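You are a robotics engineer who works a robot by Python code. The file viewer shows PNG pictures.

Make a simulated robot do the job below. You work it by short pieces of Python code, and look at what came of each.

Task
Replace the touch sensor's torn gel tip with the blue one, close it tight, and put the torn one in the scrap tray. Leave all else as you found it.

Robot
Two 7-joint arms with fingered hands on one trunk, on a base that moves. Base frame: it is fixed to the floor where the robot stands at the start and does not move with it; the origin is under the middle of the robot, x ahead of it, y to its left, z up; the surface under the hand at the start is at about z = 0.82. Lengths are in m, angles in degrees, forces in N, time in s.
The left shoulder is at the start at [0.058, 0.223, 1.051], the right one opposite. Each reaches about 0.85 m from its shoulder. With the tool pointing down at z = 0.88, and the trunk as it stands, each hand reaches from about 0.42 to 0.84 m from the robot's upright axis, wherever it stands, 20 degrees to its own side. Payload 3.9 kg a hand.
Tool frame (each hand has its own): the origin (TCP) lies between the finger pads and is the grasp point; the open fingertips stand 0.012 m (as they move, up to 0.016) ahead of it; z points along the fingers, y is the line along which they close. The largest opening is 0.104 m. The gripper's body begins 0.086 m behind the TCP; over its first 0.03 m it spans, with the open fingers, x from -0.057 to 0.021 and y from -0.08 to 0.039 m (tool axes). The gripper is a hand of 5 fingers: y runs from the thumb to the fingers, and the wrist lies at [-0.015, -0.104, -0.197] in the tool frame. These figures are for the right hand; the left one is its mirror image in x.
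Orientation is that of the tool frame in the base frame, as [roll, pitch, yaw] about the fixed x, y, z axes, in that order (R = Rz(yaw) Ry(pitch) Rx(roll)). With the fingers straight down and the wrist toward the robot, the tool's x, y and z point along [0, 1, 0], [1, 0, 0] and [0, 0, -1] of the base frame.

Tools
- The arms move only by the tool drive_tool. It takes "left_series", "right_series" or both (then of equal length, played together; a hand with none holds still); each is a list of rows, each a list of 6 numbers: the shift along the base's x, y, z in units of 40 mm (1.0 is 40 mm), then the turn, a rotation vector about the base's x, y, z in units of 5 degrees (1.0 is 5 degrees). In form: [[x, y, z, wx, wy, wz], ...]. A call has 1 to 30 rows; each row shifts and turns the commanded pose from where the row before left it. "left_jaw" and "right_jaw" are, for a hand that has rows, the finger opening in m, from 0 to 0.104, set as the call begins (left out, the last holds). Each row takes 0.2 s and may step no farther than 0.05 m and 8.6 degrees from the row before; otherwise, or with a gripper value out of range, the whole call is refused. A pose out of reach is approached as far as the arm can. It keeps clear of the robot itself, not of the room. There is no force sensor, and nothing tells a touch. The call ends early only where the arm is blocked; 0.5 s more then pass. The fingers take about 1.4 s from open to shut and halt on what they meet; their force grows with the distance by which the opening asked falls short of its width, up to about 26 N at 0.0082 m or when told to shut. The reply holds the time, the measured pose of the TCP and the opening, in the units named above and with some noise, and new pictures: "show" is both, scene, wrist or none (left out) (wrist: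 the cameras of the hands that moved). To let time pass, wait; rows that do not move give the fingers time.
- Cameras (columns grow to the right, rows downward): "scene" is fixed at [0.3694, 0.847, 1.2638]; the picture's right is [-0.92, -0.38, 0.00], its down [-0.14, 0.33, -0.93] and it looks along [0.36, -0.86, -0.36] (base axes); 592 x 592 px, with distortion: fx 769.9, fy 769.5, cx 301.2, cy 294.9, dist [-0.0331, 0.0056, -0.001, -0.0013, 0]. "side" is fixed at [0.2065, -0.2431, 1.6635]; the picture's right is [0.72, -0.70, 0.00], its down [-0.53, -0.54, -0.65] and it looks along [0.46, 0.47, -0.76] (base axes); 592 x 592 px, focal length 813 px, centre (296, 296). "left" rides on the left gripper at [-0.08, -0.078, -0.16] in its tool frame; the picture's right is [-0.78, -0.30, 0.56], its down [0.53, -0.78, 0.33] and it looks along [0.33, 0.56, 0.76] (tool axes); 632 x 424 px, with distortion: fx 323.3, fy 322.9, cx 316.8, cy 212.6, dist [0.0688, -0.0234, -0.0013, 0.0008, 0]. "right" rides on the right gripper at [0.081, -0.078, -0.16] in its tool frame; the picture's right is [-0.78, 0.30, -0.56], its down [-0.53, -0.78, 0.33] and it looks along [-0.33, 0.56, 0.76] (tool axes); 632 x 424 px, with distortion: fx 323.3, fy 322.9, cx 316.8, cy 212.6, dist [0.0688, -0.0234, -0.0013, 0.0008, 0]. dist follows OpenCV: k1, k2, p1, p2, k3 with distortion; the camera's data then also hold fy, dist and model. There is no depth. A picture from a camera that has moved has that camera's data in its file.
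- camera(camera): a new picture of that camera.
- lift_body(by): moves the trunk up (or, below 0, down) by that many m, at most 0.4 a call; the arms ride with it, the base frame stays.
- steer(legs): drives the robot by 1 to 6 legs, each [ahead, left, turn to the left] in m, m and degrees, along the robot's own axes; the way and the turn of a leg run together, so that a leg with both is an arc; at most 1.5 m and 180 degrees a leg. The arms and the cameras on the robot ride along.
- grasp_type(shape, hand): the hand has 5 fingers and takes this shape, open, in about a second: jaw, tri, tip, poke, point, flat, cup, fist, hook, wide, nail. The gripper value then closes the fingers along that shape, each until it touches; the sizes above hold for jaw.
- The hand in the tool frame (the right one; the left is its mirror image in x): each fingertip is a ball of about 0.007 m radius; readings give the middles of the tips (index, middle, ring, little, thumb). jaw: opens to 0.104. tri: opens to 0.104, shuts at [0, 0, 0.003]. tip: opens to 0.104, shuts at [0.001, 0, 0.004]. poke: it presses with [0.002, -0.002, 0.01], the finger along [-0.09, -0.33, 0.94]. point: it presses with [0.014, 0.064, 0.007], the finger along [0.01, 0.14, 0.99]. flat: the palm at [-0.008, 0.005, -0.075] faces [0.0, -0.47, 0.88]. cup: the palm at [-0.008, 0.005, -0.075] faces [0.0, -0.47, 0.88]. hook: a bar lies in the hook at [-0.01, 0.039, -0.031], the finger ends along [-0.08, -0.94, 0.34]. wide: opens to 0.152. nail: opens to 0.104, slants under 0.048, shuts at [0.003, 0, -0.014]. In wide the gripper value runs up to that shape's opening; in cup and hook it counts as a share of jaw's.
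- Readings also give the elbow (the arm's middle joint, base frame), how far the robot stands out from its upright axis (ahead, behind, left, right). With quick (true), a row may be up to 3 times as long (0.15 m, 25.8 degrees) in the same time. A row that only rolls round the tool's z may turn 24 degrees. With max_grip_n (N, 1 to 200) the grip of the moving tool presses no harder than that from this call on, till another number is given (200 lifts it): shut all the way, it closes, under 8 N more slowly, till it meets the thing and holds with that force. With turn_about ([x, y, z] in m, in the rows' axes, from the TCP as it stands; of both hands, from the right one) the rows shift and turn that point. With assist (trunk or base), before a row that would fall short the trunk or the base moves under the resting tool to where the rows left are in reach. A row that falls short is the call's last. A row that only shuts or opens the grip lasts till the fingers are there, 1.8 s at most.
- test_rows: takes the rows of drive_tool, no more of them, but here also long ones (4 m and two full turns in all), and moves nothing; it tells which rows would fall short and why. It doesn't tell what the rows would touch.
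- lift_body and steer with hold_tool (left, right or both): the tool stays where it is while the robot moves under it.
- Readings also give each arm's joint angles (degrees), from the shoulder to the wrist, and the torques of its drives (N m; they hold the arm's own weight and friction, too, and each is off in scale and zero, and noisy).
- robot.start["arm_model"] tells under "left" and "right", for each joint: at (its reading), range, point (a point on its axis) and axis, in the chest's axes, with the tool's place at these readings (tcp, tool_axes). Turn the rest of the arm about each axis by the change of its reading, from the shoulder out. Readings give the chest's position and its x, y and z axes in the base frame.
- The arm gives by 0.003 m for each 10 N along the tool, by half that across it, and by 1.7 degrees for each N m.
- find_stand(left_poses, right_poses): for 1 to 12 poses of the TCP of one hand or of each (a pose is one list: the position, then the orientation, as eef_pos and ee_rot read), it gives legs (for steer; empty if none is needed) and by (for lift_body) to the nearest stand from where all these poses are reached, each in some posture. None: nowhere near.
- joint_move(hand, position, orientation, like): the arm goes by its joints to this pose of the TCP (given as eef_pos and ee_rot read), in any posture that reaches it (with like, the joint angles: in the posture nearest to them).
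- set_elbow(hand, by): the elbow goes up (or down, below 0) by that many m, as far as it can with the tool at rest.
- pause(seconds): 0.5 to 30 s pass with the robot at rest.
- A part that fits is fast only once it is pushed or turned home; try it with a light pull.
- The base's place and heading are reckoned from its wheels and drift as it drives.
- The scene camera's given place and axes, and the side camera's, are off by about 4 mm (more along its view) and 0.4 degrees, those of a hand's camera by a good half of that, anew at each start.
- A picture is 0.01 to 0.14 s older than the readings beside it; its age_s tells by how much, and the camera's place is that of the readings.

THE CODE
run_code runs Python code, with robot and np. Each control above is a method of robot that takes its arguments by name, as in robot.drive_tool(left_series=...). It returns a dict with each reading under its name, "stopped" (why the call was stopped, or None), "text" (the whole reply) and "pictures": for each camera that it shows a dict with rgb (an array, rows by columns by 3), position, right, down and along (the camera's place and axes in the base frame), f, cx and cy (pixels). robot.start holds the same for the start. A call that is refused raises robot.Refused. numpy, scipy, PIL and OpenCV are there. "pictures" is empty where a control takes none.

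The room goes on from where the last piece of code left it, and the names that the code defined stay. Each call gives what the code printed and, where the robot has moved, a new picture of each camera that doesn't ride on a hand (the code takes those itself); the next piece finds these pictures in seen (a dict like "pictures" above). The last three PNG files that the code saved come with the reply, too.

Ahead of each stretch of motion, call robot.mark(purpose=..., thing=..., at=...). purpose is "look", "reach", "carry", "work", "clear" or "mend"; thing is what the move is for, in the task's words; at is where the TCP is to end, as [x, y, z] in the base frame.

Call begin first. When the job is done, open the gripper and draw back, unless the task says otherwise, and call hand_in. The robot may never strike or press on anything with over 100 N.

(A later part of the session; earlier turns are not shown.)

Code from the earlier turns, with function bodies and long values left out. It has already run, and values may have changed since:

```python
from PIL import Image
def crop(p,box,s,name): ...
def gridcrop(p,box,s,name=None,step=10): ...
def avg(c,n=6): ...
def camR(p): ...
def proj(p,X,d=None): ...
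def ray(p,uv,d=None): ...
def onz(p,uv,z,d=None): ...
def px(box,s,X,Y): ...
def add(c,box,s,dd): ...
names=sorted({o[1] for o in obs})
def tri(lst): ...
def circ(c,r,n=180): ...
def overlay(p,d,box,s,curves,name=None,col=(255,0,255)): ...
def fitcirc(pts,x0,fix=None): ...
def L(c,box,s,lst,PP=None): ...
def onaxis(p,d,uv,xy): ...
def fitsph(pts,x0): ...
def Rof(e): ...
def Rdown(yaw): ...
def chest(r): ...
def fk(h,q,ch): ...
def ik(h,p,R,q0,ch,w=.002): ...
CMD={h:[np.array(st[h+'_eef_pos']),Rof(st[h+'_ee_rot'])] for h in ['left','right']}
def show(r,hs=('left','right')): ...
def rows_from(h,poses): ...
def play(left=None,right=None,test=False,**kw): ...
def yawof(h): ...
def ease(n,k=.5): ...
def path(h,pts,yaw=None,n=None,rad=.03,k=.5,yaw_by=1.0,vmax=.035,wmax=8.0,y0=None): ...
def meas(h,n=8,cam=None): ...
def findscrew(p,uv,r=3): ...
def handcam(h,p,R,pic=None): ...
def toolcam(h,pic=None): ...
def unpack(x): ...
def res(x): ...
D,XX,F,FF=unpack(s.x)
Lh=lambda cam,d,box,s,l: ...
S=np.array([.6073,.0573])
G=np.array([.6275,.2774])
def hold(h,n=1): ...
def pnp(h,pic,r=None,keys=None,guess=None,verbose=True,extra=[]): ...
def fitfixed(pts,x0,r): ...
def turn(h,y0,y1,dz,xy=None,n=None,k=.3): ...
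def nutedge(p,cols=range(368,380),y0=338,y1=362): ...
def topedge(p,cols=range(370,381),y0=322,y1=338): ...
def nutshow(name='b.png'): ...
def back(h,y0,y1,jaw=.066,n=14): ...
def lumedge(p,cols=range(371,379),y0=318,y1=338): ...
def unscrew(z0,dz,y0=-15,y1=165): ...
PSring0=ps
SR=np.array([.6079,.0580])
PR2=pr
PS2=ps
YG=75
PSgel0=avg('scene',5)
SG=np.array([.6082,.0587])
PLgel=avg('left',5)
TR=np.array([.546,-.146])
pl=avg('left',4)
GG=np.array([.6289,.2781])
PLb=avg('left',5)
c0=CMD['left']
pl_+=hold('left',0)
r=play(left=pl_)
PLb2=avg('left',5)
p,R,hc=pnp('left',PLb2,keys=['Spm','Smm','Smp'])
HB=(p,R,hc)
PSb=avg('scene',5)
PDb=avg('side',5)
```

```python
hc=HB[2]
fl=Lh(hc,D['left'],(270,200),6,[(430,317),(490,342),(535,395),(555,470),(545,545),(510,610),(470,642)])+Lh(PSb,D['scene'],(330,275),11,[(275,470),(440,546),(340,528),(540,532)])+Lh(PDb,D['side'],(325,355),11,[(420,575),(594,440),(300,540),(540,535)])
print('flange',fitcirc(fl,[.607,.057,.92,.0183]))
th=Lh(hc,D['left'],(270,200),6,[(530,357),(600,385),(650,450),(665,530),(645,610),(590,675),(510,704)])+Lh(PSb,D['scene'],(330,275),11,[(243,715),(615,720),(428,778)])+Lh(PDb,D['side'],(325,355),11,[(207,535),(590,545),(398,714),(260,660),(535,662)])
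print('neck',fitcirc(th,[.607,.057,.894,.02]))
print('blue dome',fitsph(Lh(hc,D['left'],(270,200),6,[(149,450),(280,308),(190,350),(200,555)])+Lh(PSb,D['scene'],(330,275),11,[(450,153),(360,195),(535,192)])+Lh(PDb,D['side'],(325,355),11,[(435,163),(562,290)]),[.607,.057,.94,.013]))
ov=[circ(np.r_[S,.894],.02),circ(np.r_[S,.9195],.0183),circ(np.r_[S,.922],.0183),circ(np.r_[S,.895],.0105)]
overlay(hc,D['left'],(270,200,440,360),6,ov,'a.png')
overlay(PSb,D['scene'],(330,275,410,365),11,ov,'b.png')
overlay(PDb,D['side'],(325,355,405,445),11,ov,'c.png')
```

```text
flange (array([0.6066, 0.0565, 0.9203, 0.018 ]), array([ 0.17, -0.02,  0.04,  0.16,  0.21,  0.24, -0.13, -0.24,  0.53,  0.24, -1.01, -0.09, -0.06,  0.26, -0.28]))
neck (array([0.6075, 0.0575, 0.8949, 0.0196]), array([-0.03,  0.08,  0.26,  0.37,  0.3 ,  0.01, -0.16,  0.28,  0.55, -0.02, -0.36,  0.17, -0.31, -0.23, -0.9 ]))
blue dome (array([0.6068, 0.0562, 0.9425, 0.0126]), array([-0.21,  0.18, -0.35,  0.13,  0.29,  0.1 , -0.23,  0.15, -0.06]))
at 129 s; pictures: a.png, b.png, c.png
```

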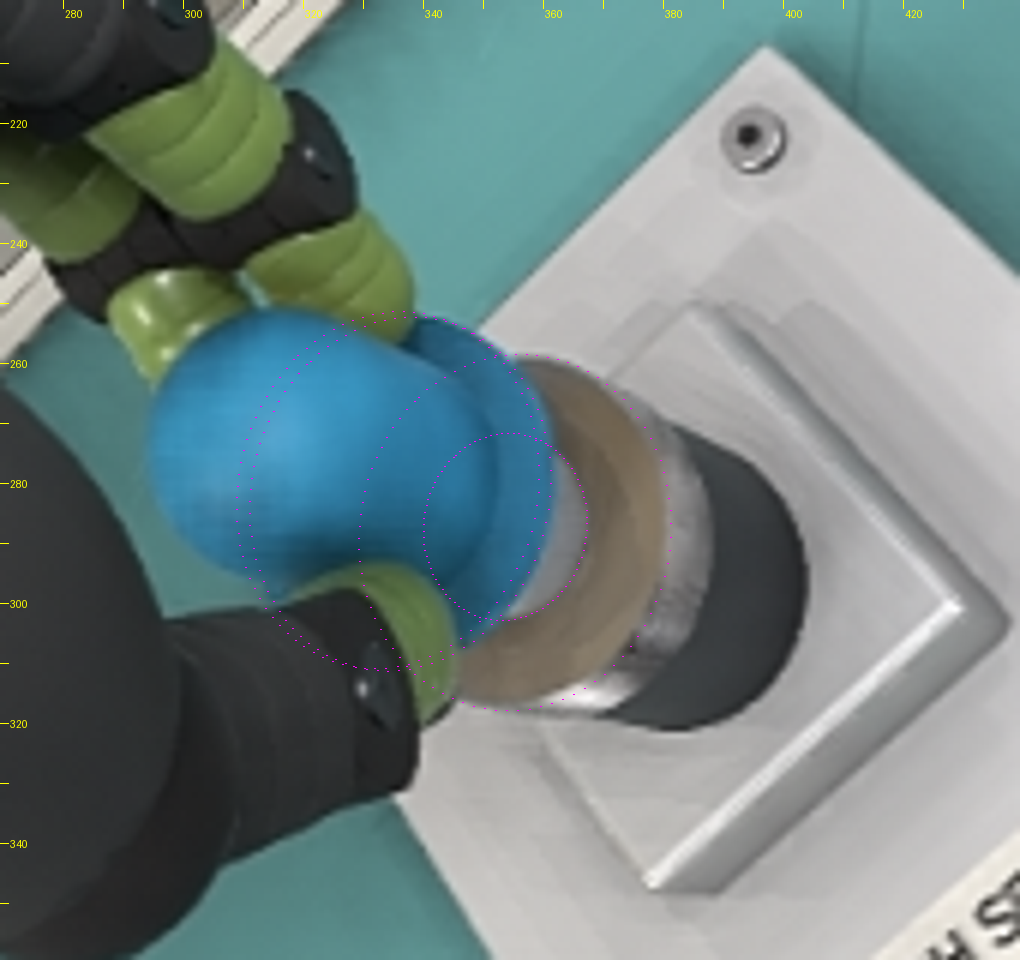

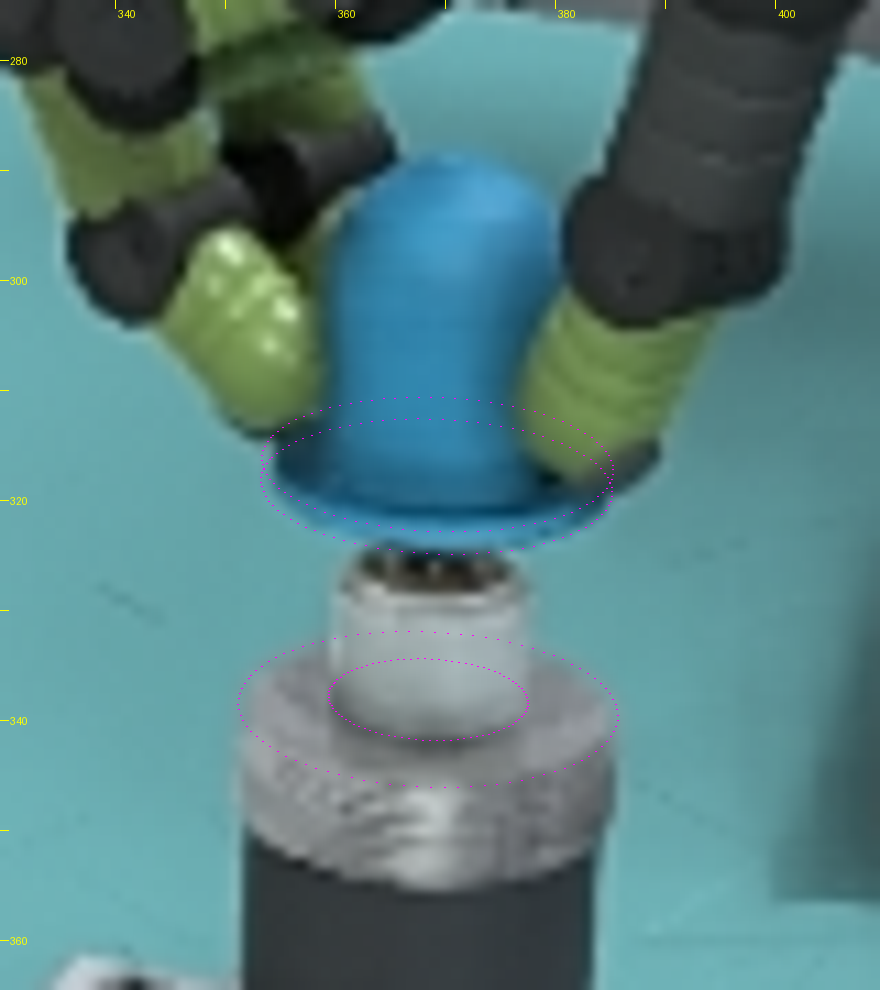

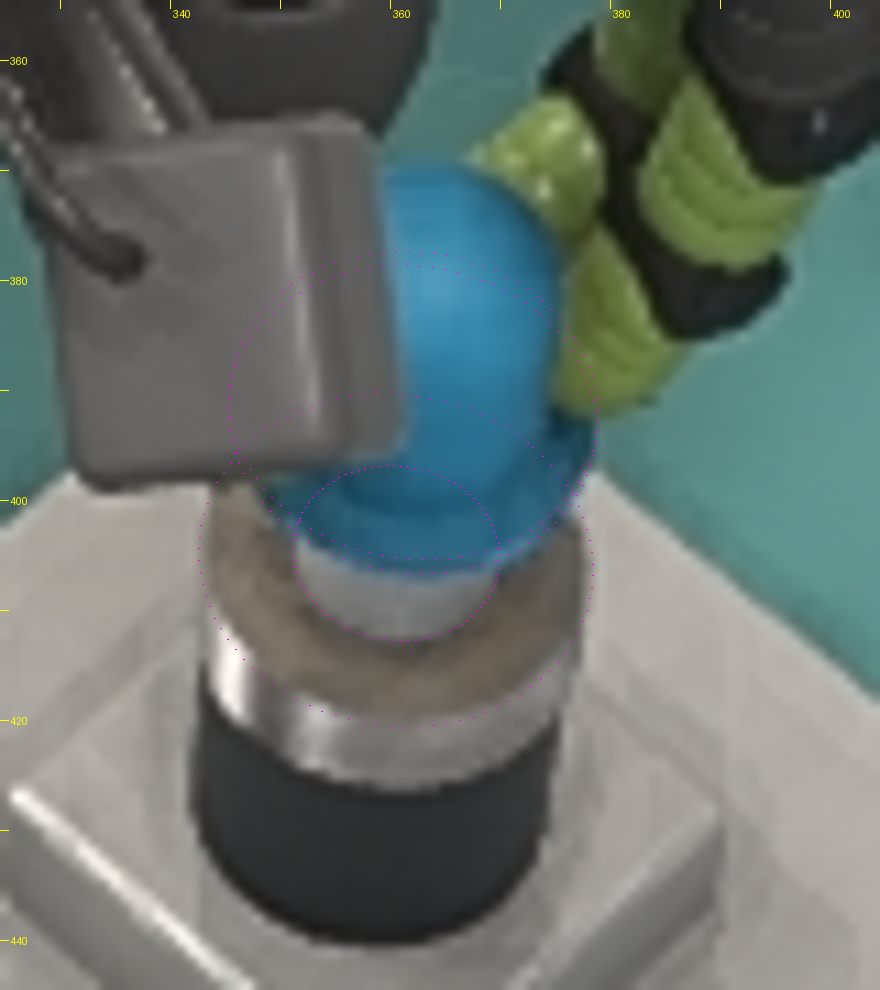

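```python
SG2=SG+[.0009,.0005]
robot.mark(purpose='carry',thing='blue gel tip',at=[S[0],S[1],.911])
r=play(left=[(np.r_[SG2,z],Rdown(YG)) for z in (.930,.926,.923,.920,.917,.914,.911,.909,.9075)]); show(r,['left'])
pl=avg('left',5); p,R,hc=pnp('left',pl,keys=['Spm','Smm','Smp'])
A=gridcrop(PLgel,(280,230,400,330),5);B=gridcrop(pl,(280,230,400,330),5); Image.fromarray(np.hstack([np.array(A),np.array(B)])).save('a.png')
ps=avg('scene',5); A=gridcrop(PSgel0,(340,295,400,365),9);B=gridcrop(ps,(340,295,400,365),9); Image.fromarray(np.hstack([np.array(A),np.array(B)])).save('b.png')
```

```text
t 131.2 stopped None
left pos [0.6078, 0.0583, 0.9121] rot [-179.9, -0.1, 75.0] open 0.0177 | cmd [0.6091 0.0592 0.9075] [180.   0.  75.]
   q [119.3, 26.6, -106.9, 90.9, 77.2, -58.4, 56.1] tau [15.85, 0.3, 3.75, -2.24, -0.39, 0.65, 0.04]
   tips [[-0.0086, 0.0158, 0.0046], [0.0089, 0.0157, 0.0032], [0.0247, -0.0041, -0.0663], [0.0372, -0.0056, -0.0712], [0.0018, -0.0191, 0.0026]]
pnp left ['Spm', 'Smm', 'Smp'] res [ 0.  -0.3 -0.2  0.5  0.3 -0.1] pos [0.6085 0.0583 0.91  ] rot [179.97  -0.04  74.87] act-cmd mm [-0.6 -0.9  2.5]
at 131 s; pictures: scene, side, a.png, b.png
```

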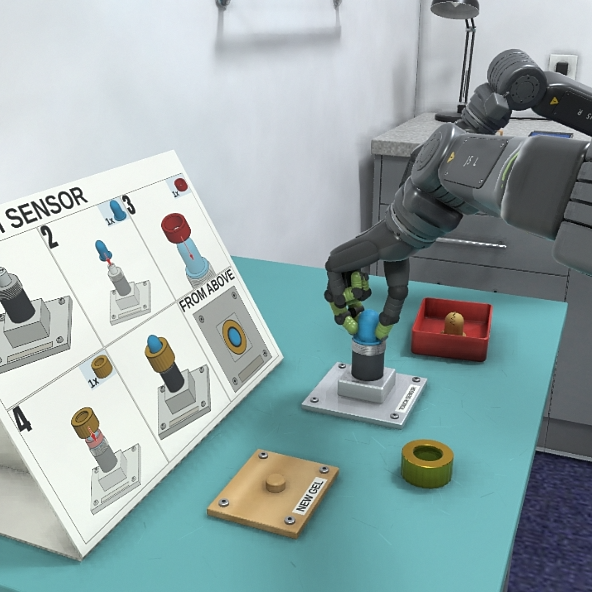

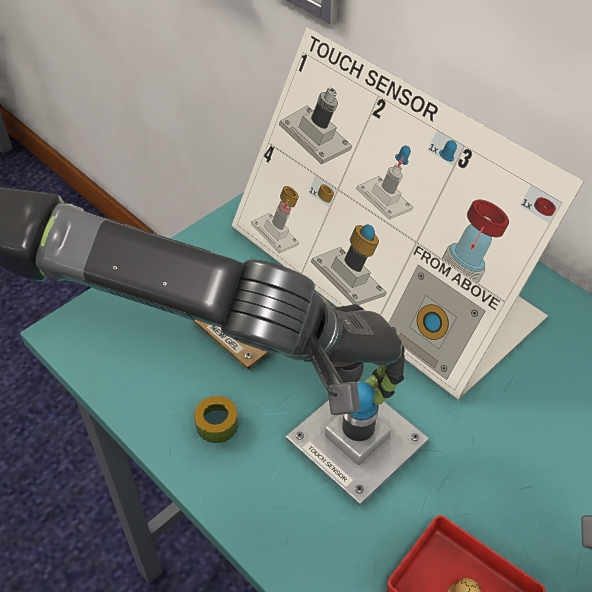

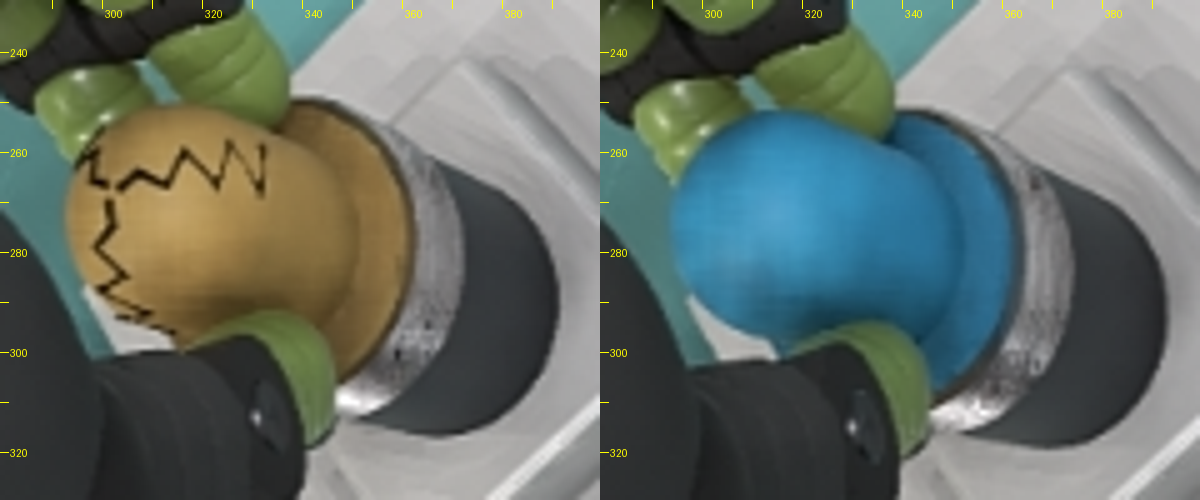

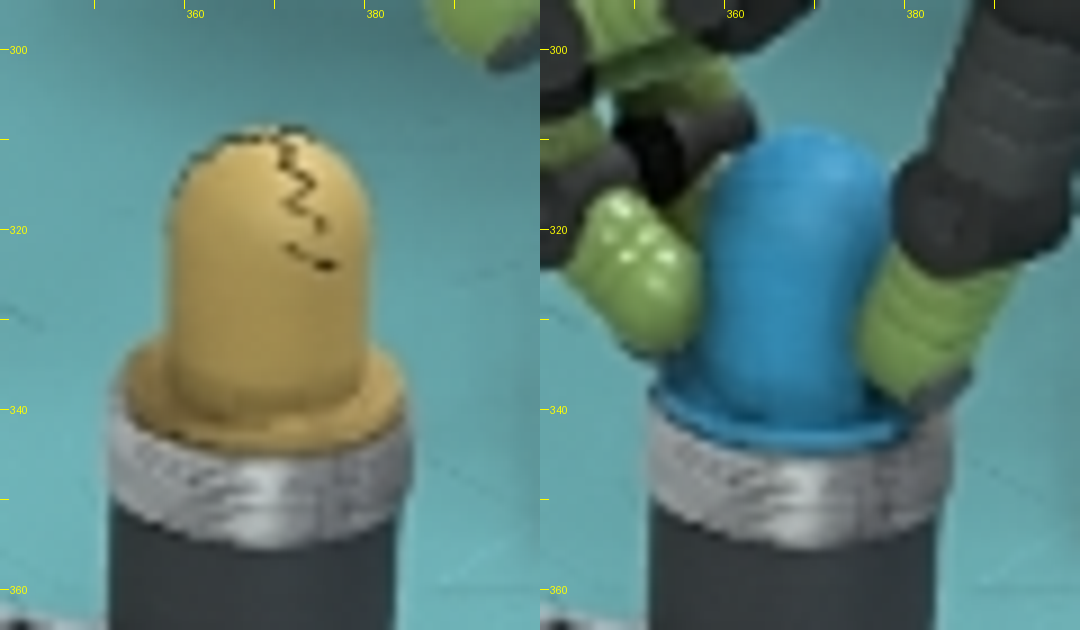

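```python
ps=avg('scene',4); pd=avg('side',4)
A=overlay(ps,D['scene'],(395,430,460,495),9,[circ([.5025,.1895,.845],.0252),circ([.5025,.1895,.82],.0252)]);B=overlay(pd,D['side'],(185,385,250,450),9,[circ([.5025,.1895,.845],.0252),circ([.5025,.1895,.82],.0252)])
Image.fromarray(np.hstack([np.array(A),np.array(B)])).save('c.png')
robot.mark(purpose='clear',thing='blue gel tip',at=[S[0],S[1],.955])
r=play(left=hold('left')+path('left',[np.r_[SG2,.95]],n=4,k=.3),left_jaw=.046)
NG=np.array([.5042,.1900])
pl_=path('left',[np.r_[SG2,.975],np.r_[NG,.94],np.r_[NG,.872]],yaw=80,rad=.05,vmax=.03,k=.7)
robot.mark(purpose='reach',thing='gold nut of the touch sensor',at=[NG[0],NG[1],.837])
r=play(left=pl_,left_jaw=.07); show(r,['left'])
pl=avg('left',4); p,R,hc=pnp('left',pl)
overlay(hc,D['left'],(260,180,520,424),4,[circ([.5025,.1895,.845],.0252),circ([.5025,.1895,.82],.0252)]+[(p+R.apply(t))[None] for t in r['left_fingertips']],'a.png')
PSblue=avg('scene',5); A=gridcrop(PSgel0,(340,295,400,365),9);B=gridcrop(PSblue,(340,295,400,365),9); Image.fromarray(np.hstack([np.array(A),np.array(B)])).save('b.png')
```

```text
t 136.4 stopped None
left pos [0.5014, 0.1893, 0.8738] rot [-180.0, -0.2, 79.9] open 0.0709 | cmd [0.5042 0.19   0.872 ] [180.   0.  80.]
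   q [123.5, 55.0, -113.3, 122.0, 65.7, -60.7, 65.2] tau [11.95, -1.85, 4.23, -1.35, -0.38, 0.62, 0.02]
   tips [[-0.0087, 0.0423, 0.0038], [0.0089, 0.0412, 0.0042], [0.0242, -0.0064, -0.0541], [0.036, -0.008, -0.0625], [-0.0002, -0.0431, 0.0033]]
pnp left ['Gmm', 'Smm', 'Smp', 'Spp'] res [-0.  -0.1  0.1 -0.2 -0.2  0.1  0.1  0.3] pos [0.5017 0.1901 0.8754] rot [-179.92   -0.07   79.9 ] act-cmd mm [-2.5  0.1  3.4]
at 136 s; pictures: scene, side, c.png, a.png, b.png
```

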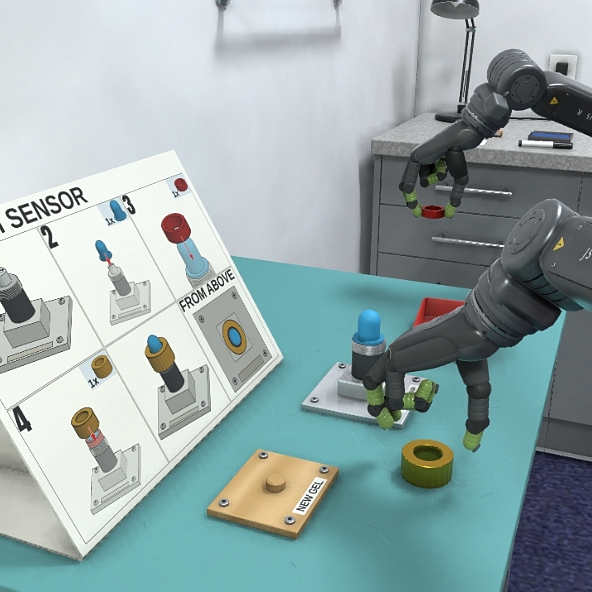

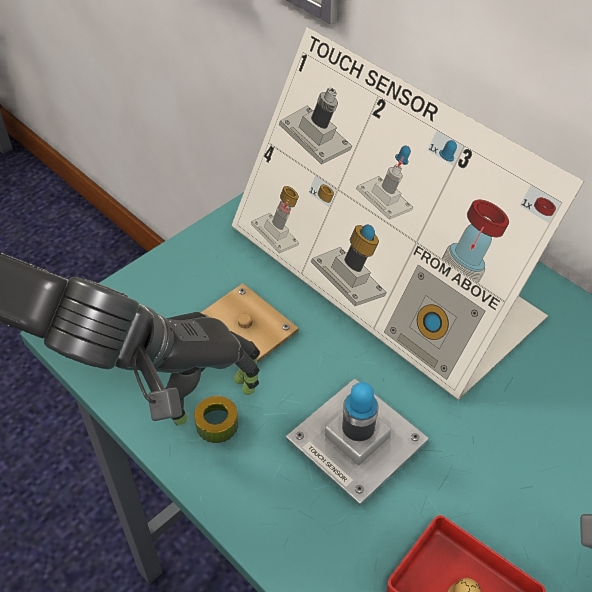

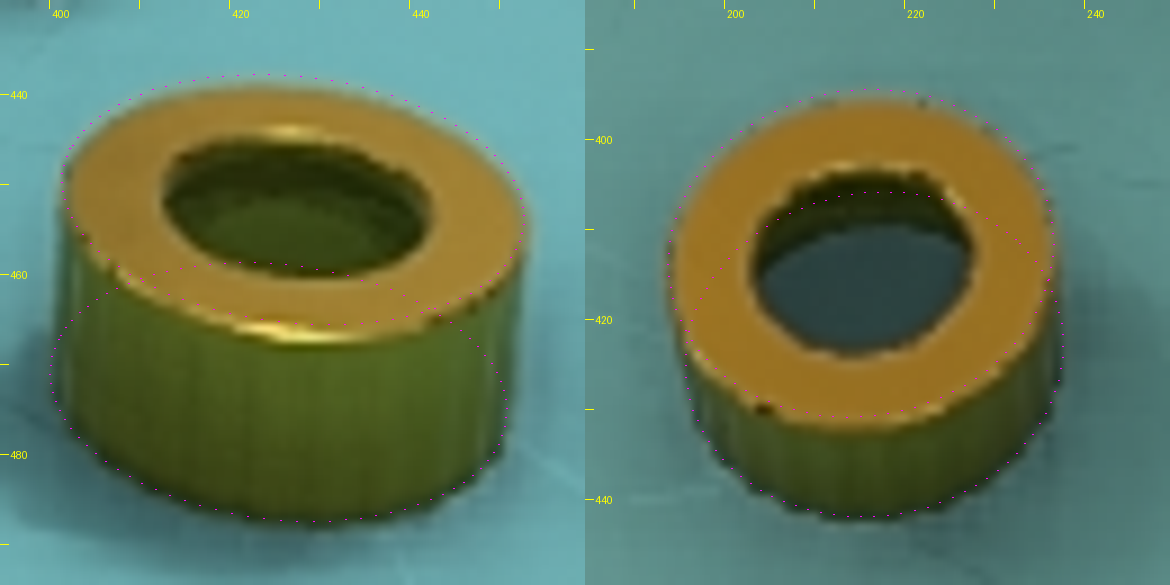

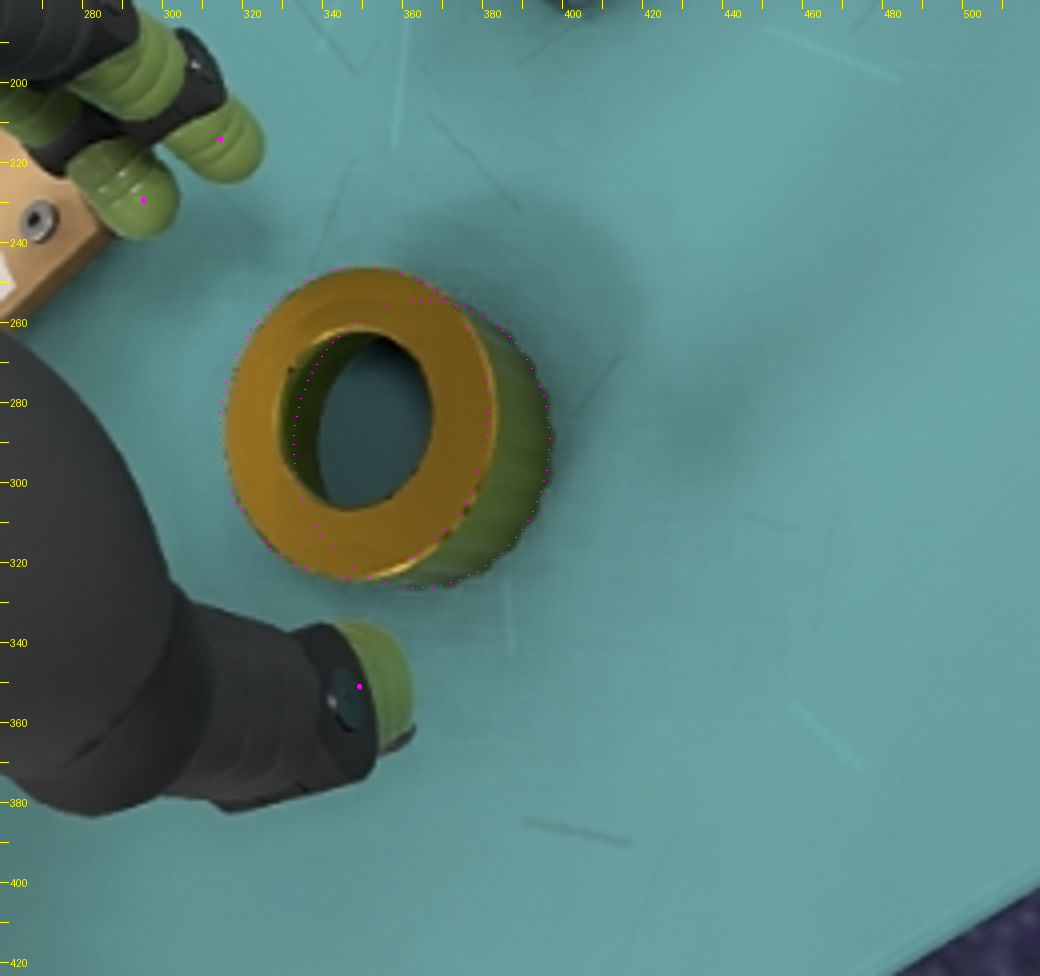

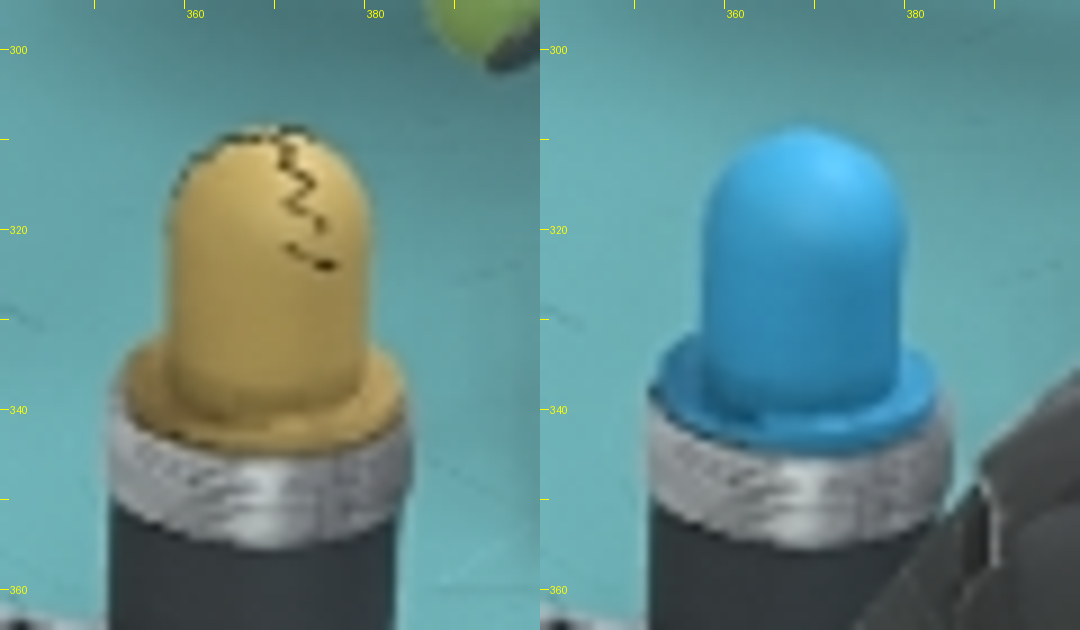

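```python
NG=np.array([.5052,.1896])
robot.mark(purpose='reach',thing='gold nut of the touch sensor',at=[.503,.19,.836])
r=play(left=path('left',[np.r_[NG,.833]],n=4,k=.8),left_jaw=.064); show(r,['left'])
p,R,hc=pnp('left',avg('left',3))
r=play(left=hold('left'),left_jaw=0.,max_grip_n=200); show(r,['left'])
PLn2=avg('left',3); p,R,hc=pnp('left',PLn2); gridcrop(PLn2,(240,170,420,360),4,'c.png')
SR2=SR+[.0008,0]
pr_=path('right',[np.r_[SR2,.99],np.r_[SR2,.945]],yaw=105,rad=.04,vmax=.035,k=.8,yaw_by=.85)
play(right=pr_,test=True)
robot.mark(purpose='carry',thing='red ring of the touch sensor',at=[S[0],S[1],.907])
r=play(right=pr_); show(r,['right'])
PR4=avg('right',5); p,R,hc=pnp('right',PR4,keys=['Smm','Smp','Spp']); HR=(p,R,hc)
gridcrop(PR4,(210,200,370,350),6,'a.png')
PS4=avg('scene',5); gridcrop(PS4,(330,270,410,360),11,'b.png')
```

```text
t 137.9 stopped None
left pos [0.5035, 0.1903, 0.8361] rot [179.9, -0.2, 79.9] open 0.0657 | cmd [0.5052 0.1896 0.833 ] [180.   0.  80.]
   q [117.6, 54.2, -115.4, 121.4, 58.0, -57.6, 69.1] tau [12.71, -1.88, 4.17, -0.8, -0.2, 0.54, 0.01]
   tips [[-0.0084, 0.0401, 0.0039], [0.0097, 0.039, 0.0044], [0.0242, -0.0064, -0.0541], [0.0379, -0.0078, -0.0621], [0.0006, -0.0391, 0.0035]]
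pnp left ['Gmm', 'Smp', 'Spp'] res [-0.3 -0.1  0.1 -0.2  0.1  0.3] pos [0.5036 0.1893 0.8378] rot [-179.85   -1.11   79.89] act-cmd mm [-1.6 -0.3  4.8]
t 139.2 stopped None
left pos [0.504, 0.1901, 0.8363] rot [-180.0, -0.2, 79.9] open 0.0444 | cmd [0.5052 0.1896 0.833 ] [180.   0.  80.]
   q [117.7, 54.2, -115.3, 121.4, 58.1, -57.7, 69.1] tau [12.55, -1.44, 4.18, -0.14, -0.24, 0.42, 0.05]
   tips [[-0.0089, 0.0262, 0.0052], [0.0093, 0.026, 0.0043], [0.0242, -0.0064, -0.0541], [0.0379, -0.0078, -0.0621], [0.0001, -0.0351, 0.003]]
pnp left ['Smp', 'Spp'] res [ 0.1 -0.1 -0.1  0.1] pos [0.5042 0.1889 0.8363] rot [-179.97   -0.19   80.  ] act-cmd mm [-1.  -0.7  3.3]
every row is in reach
right fingertips at the last pose, as now bent (base frame): [[0.626, 0.07, 0.943], [0.629, 0.053, 0.943], [0.61, 0.032, 1.013], [0.611, 0.02, 1.017], [0.584, 0.05, 0.945]]
t 143.6 stopped None
right pos [0.6079, 0.0552, 0.9472] rot [179.7, -0.1, 105.1] open 0.0286 | cmd [0.6087 0.058  0.945 ] [-180.    0.  105.]
   q [102.8, 8.9, -76.7, 77.7, -119.7, 81.2, -127.3] tau [16.03, -0.21, 6.82, -0.2, -0.47, -0.61, 0.02]
   tips [[0.0091, 0.0207, 0.0037], [-0.0095, 0.0198, 0.0029], [-0.0243, -0.0044, -0.0661], [-0.0367, -0.0062, -0.0695], [0.0004, -0.0254, 0.0028]]
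pnp right ['Smm', 'Smp', 'Spp'] res [-0.  -0.1 -0.2 -0.   0.2  0.1] pos [0.6069 0.0568 0.9467] rot [179.69  -0.14 104.99] act-cmd mm [-1.8 -1.2  1.7]
at 144 s; pictures: scene, side, c.png, a.png, b.png
```

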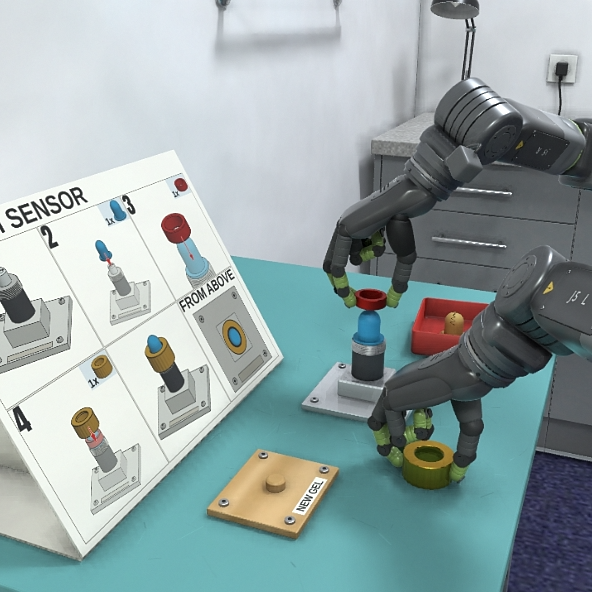

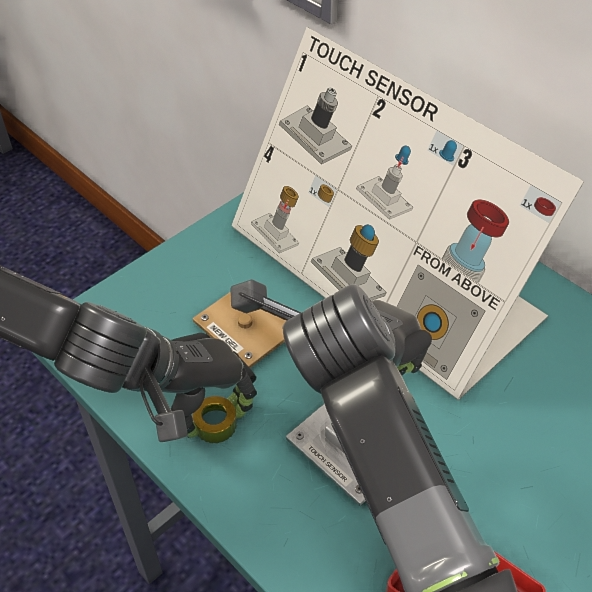

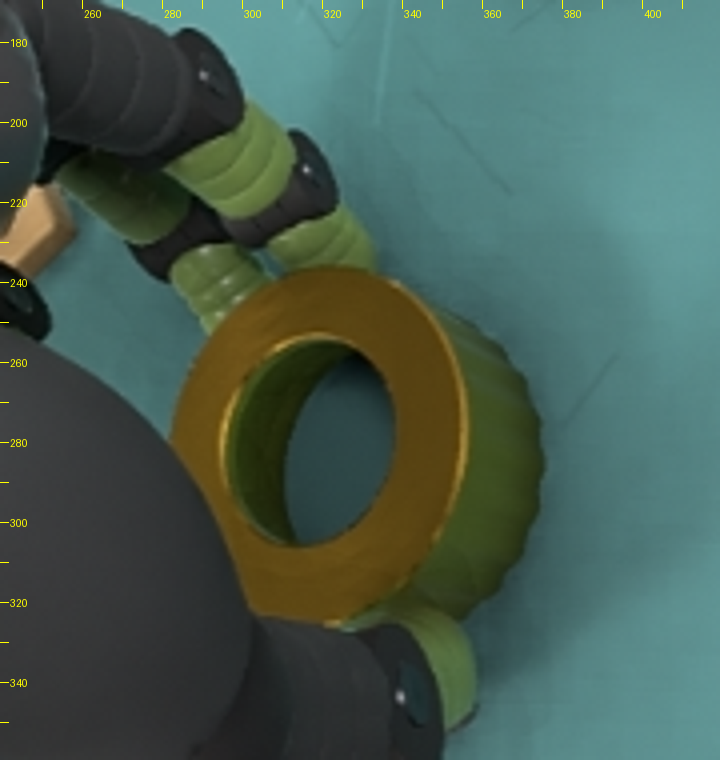

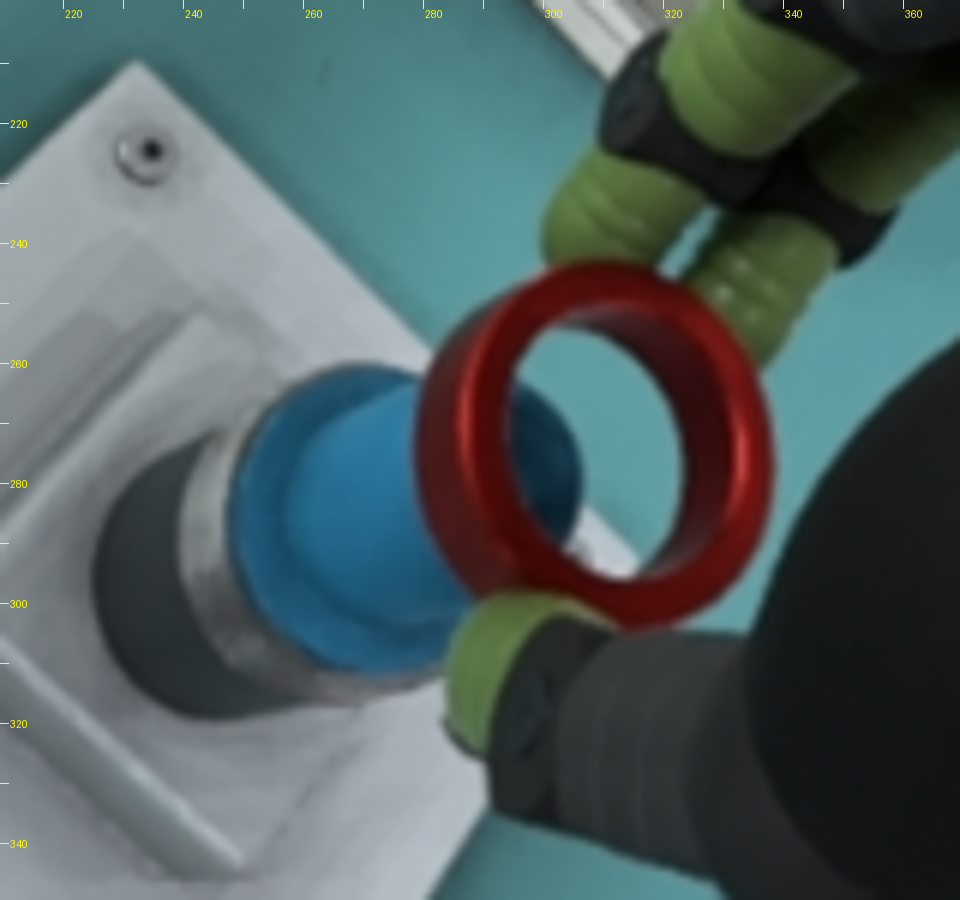

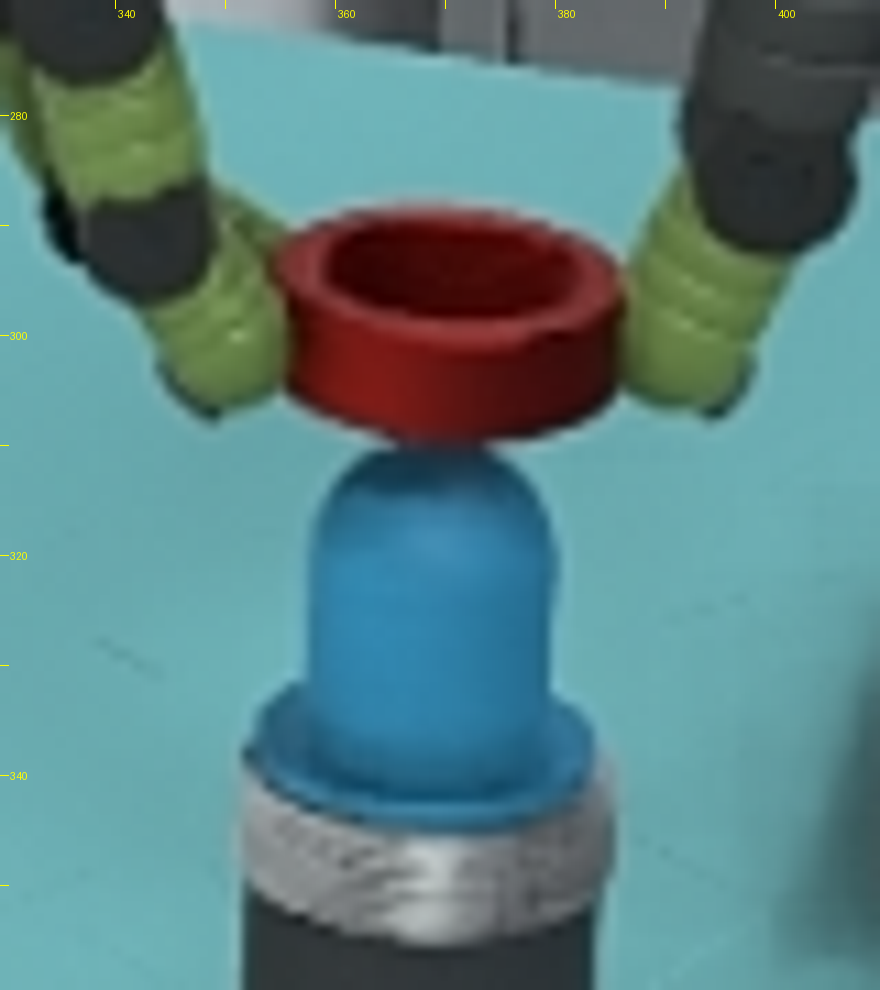

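```python
hc=HR[2]
print('ring top hole',fitcirc(Lh(hc,D['right'],(210,200),6,[(505,420),(600,303),(690,345),(731,450),(700,540),(620,578),(540,530),(530,340)])+Lh(PS4,D['scene'],(330,270),11,[(325,265),(582,278),(440,222),(460,319)]),[.607,.057,.948,.0135]))
print('ring bottom outer',fitcirc(Lh(hc,D['right'],(210,200),6,[(415,440),(440,350),(440,545),(475,597)])+Lh(PS4,D['scene'],(330,270),11,[(450,441),(330,415),(580,422)]),[.607,.057,.937,.018]))
print('flange',fitcirc(Lh(hc,D['right'],(210,200),6,[(231,515),(355,367),(265,415),(270,620),(385,675)])+Lh(PS4,D['scene'],(330,270),11,[(254,742),(597,750),(430,820)]),[.607,.057,.897,.018]))
print('dome',fitsph(Lh(hc,D['right'],(210,200),6,[(582,475),(540,395),(570,530)])+Lh(PS4,D['scene'],(330,270),11,[(309,560),(556,560),(345,478),(522,478)]),[.607,.057,.917,.013]))
```

```text
ring top hole (array([0.6057, 0.0579, 0.9502, 0.0134]), array([-0.14, -0.3 , -0.31, -0.32, -0.39,  0.44,  0.39, -0.18,  0.37, -0.78,  0.74,  0.48]))
ring bottom outer (array([0.6061, 0.0572, 0.938 , 0.0174]), array([-0.15,  0.17, -0.16,  0.3 ,  0.28, -0.18, -0.26]))
flange (array([0.607 , 0.0583, 0.8961, 0.0181]), array([ 0.27, -0.25,  0.04,  0.04,  0.16,  0.18, -0.31, -0.12]))
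dome (array([0.6073, 0.058 , 0.917 , 0.0129]), array([ 0.12, -0.25, -0.1 ,  0.13, -0.06,  0.06,  0.1 ]))
at 144 s; pictures: none, as the robot has not moved
```

```python
SR3=SR2+[.0011,.0006]
robot.mark(purpose='carry',thing='red ring of the touch sensor',at=[S[0],S[1],.907])
r=play(right=[(np.r_[SR3,z],Rdown(105)) for z in (.941,.936,.931,.926,.921,.916,.912,.908,.9055,.904)]); show(r,['right'])
pr=avg('right',5); p,R,hc=pnp('right',pr,keys=['Smm','Smp','Spp'])
A=gridcrop(PR2,(235,225,355,325),5);B=gridcrop(pr,(235,225,355,325),5); Image.fromarray(np.hstack([np.array(A),np.array(B)])).save('a.png')
ps=avg('scene',5); A=gridcrop(PS2,(340,295,400,365),9);B=gridcrop(ps,(340,295,400,365),9); Image.fromarray(np.hstack([np.array(A),np.array(B)])).save('b.png')
```

```text
t 145.9 stopped None
right pos [0.6083, 0.058, 0.9075] rot [179.7, -0.1, 105.1] open 0.0275 | cmd [0.6098 0.0586 0.904 ] [-180.    0.  105.]
   q [99.3, 9.4, -79.2, 78.9, -122.6, 78.0, -125.4] tau [14.88, -0.65, 5.81, -0.42, -0.53, -0.66, 0.1]
   tips [[0.0075, 0.0204, 0.0048], [-0.0094, 0.0188, 0.0025], [-0.0243, -0.0044, -0.0661], [-0.0367, -0.0062, -0.0695], [0.0004, -0.0254, 0.0028]]
pnp right ['Smm', 'Smp', 'Spp'] res [-0.   0.1  0.1 -0.2 -0.1  0.2] pos [0.6082 0.0583 0.9062] rot [179.75  -0.11 104.84] act-cmd mm [-1.6 -0.3  2.2]
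at 146 s; pictures: scene, side, a.png, b.png
```

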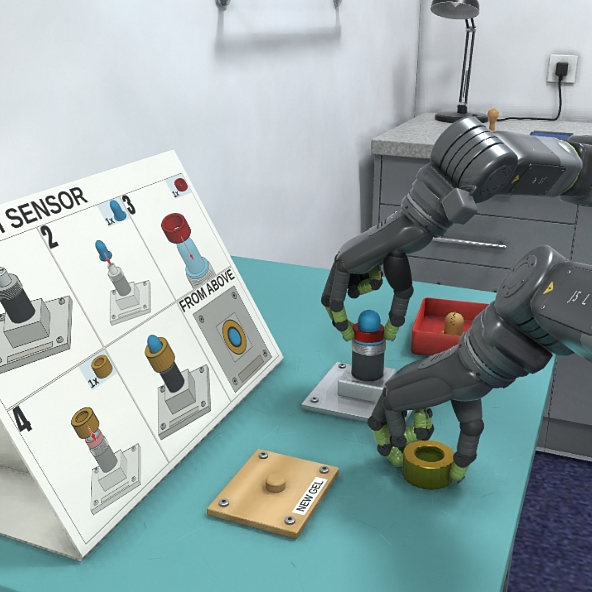

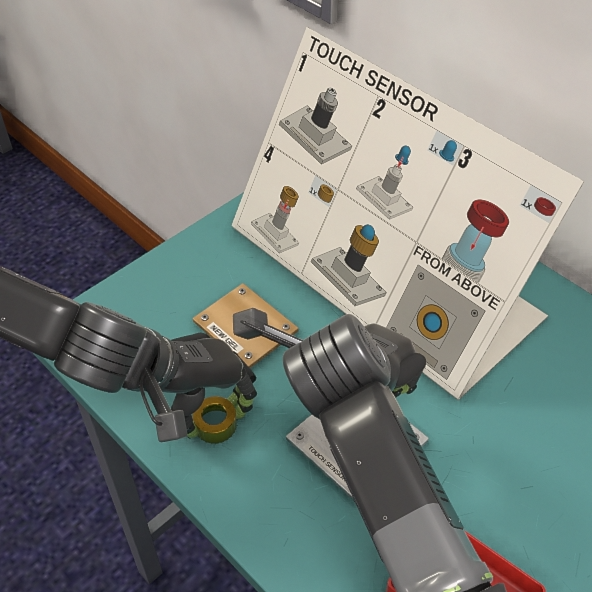

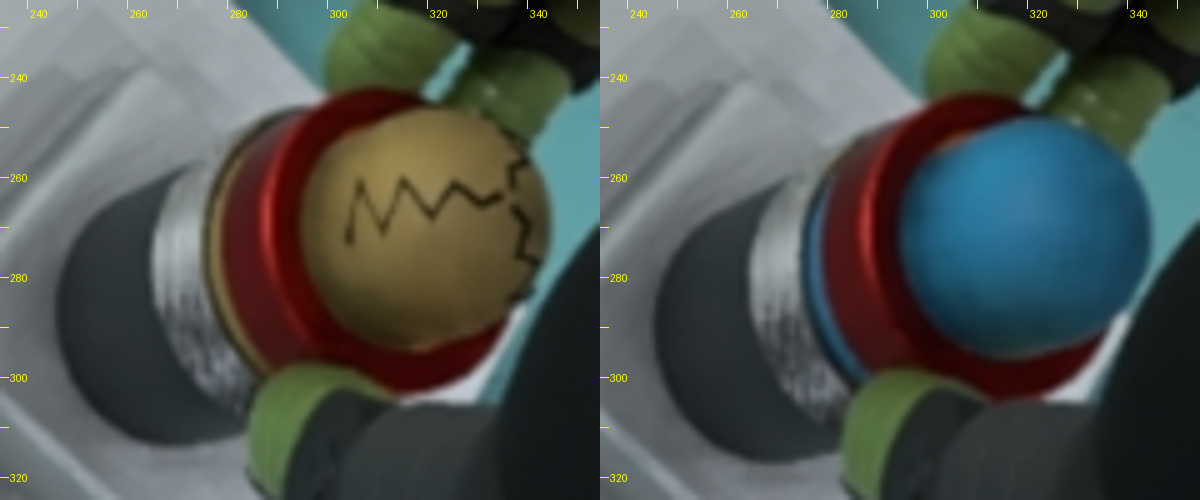

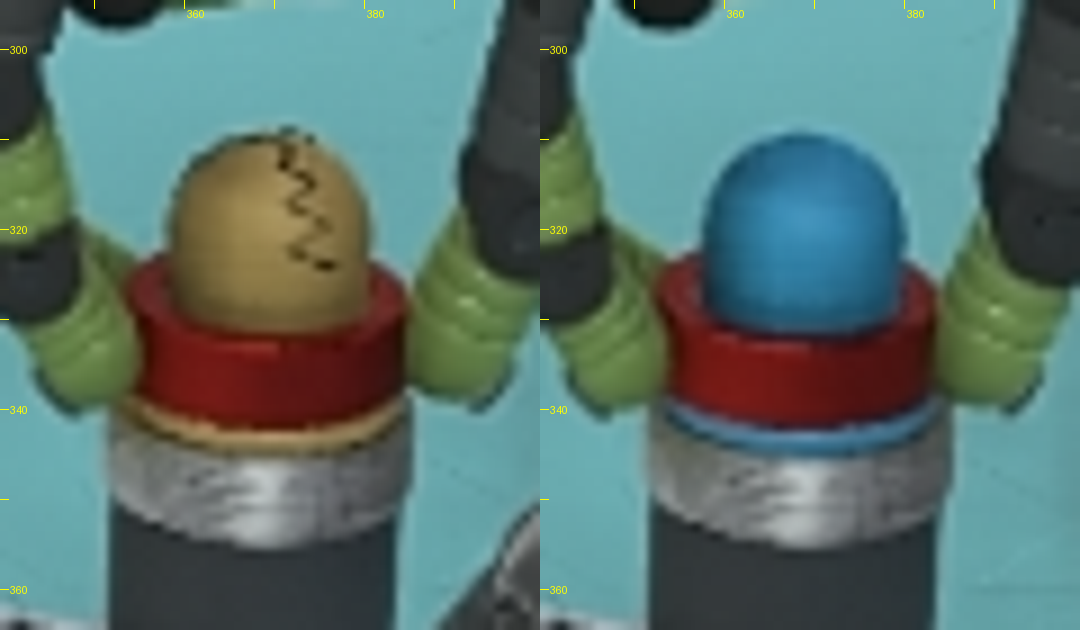

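```python
RP=np.array([.56,-.24,1.03])
robot.mark(purpose='clear',thing='red ring of the touch sensor',at=list(RP))
pr_=hold('right')+path('right',[np.r_[SR3,.99],RP],yaw=110,rad=.04,vmax=.035,k=.8)
r=play(right=pr_,right_jaw=.056,max_grip_n=200); show(r,['right'])
PSring1=avg('scene',5); A=gridcrop(PSring0,(340,295,400,365),9);B=gridcrop(PSring1,(340,295,400,365),9); Image.fromarray(np.hstack([np.array(A),np.array(B)])).save('c.png')
SN=np.array([.6085,.0600])
pl_=path('left',[np.r_[NG,.975],np.r_[SN,.98],np.r_[SN,.953]],yaw=165,rad=.06,vmax=.03,k=.7,yaw_by=.9)
play(left=pl_,test=True)
robot.mark(purpose='carry',thing='gold nut of the touch sensor',at=[S[0],S[1],.91])
r=play(left=pl_); show(r,['left'])
PL5=avg('left',5); p,R,hc=pnp('left',PL5,keys=['Spm','Smm','Spp']); HN=(p,R,hc)
gridcrop(PL5,(260,200,440,360),6,'a.png')
PS5=avg('scene',5); gridcrop(PS5,(330,265,410,360),11,'b.png')
```

```text
t 151.6 stopped None
right pos [0.5589, -0.2404, 1.0323] rot [179.7, 0.0, 110.1] open 0.0572 | cmd [ 0.56 -0.24  1.03] [-180.    0.  110.]
   q [104.1, 51.9, -62.8, 96.9, -99.1, 86.1, -156.4] tau [12.89, -0.78, 6.64, -0.79, -0.16, -0.7, 0.06]
   tips [[0.0089, 0.0347, 0.0044], [-0.0086, 0.0348, 0.0032], [-0.0254, -0.0069, -0.0552], [-0.0364, -0.0078, -0.0628], [-0.0002, -0.0357, 0.0029]]
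every row is in reach
left fingertips at the last pose, as now bent (base frame): [[0.621, 0.079, 0.952], [0.605, 0.084, 0.952], [0.581, 0.062, 1.022], [0.57, 0.063, 1.027], [0.599, 0.03, 0.953]]
t 155.3 stopped None
left pos [0.6076, 0.058, 0.9572] rot [179.8, -0.3, 164.9] open 0.0325 | cmd [0.6085 0.06   0.953 ] [180.   0. 165.]
   q [119.4, -1.7, -106.2, 54.7, 85.2, -110.6, 122.8] tau [19.44, 1.96, 1.75, -2.53, -0.39, -0.2, 0.0]
   tips [[-0.0107, 0.0233, 0.0041], [0.0079, 0.023, 0.0047], [0.0243, -0.0039, -0.0667], [0.0362, -0.0059, -0.0716], [-0.0015, -0.0309, 0.0027]]
pnp left ['Spm', 'Smm', 'Spp'] res [-0.  -0.2 -0.1  0.   0.2  0.2] pos [0.6094 0.0582 0.9559] rot [179.85  -0.28 164.93] act-cmd mm [ 0.9 -1.8  2.9]
at 155 s; pictures: scene, side, c.png, a.png, b.png
```

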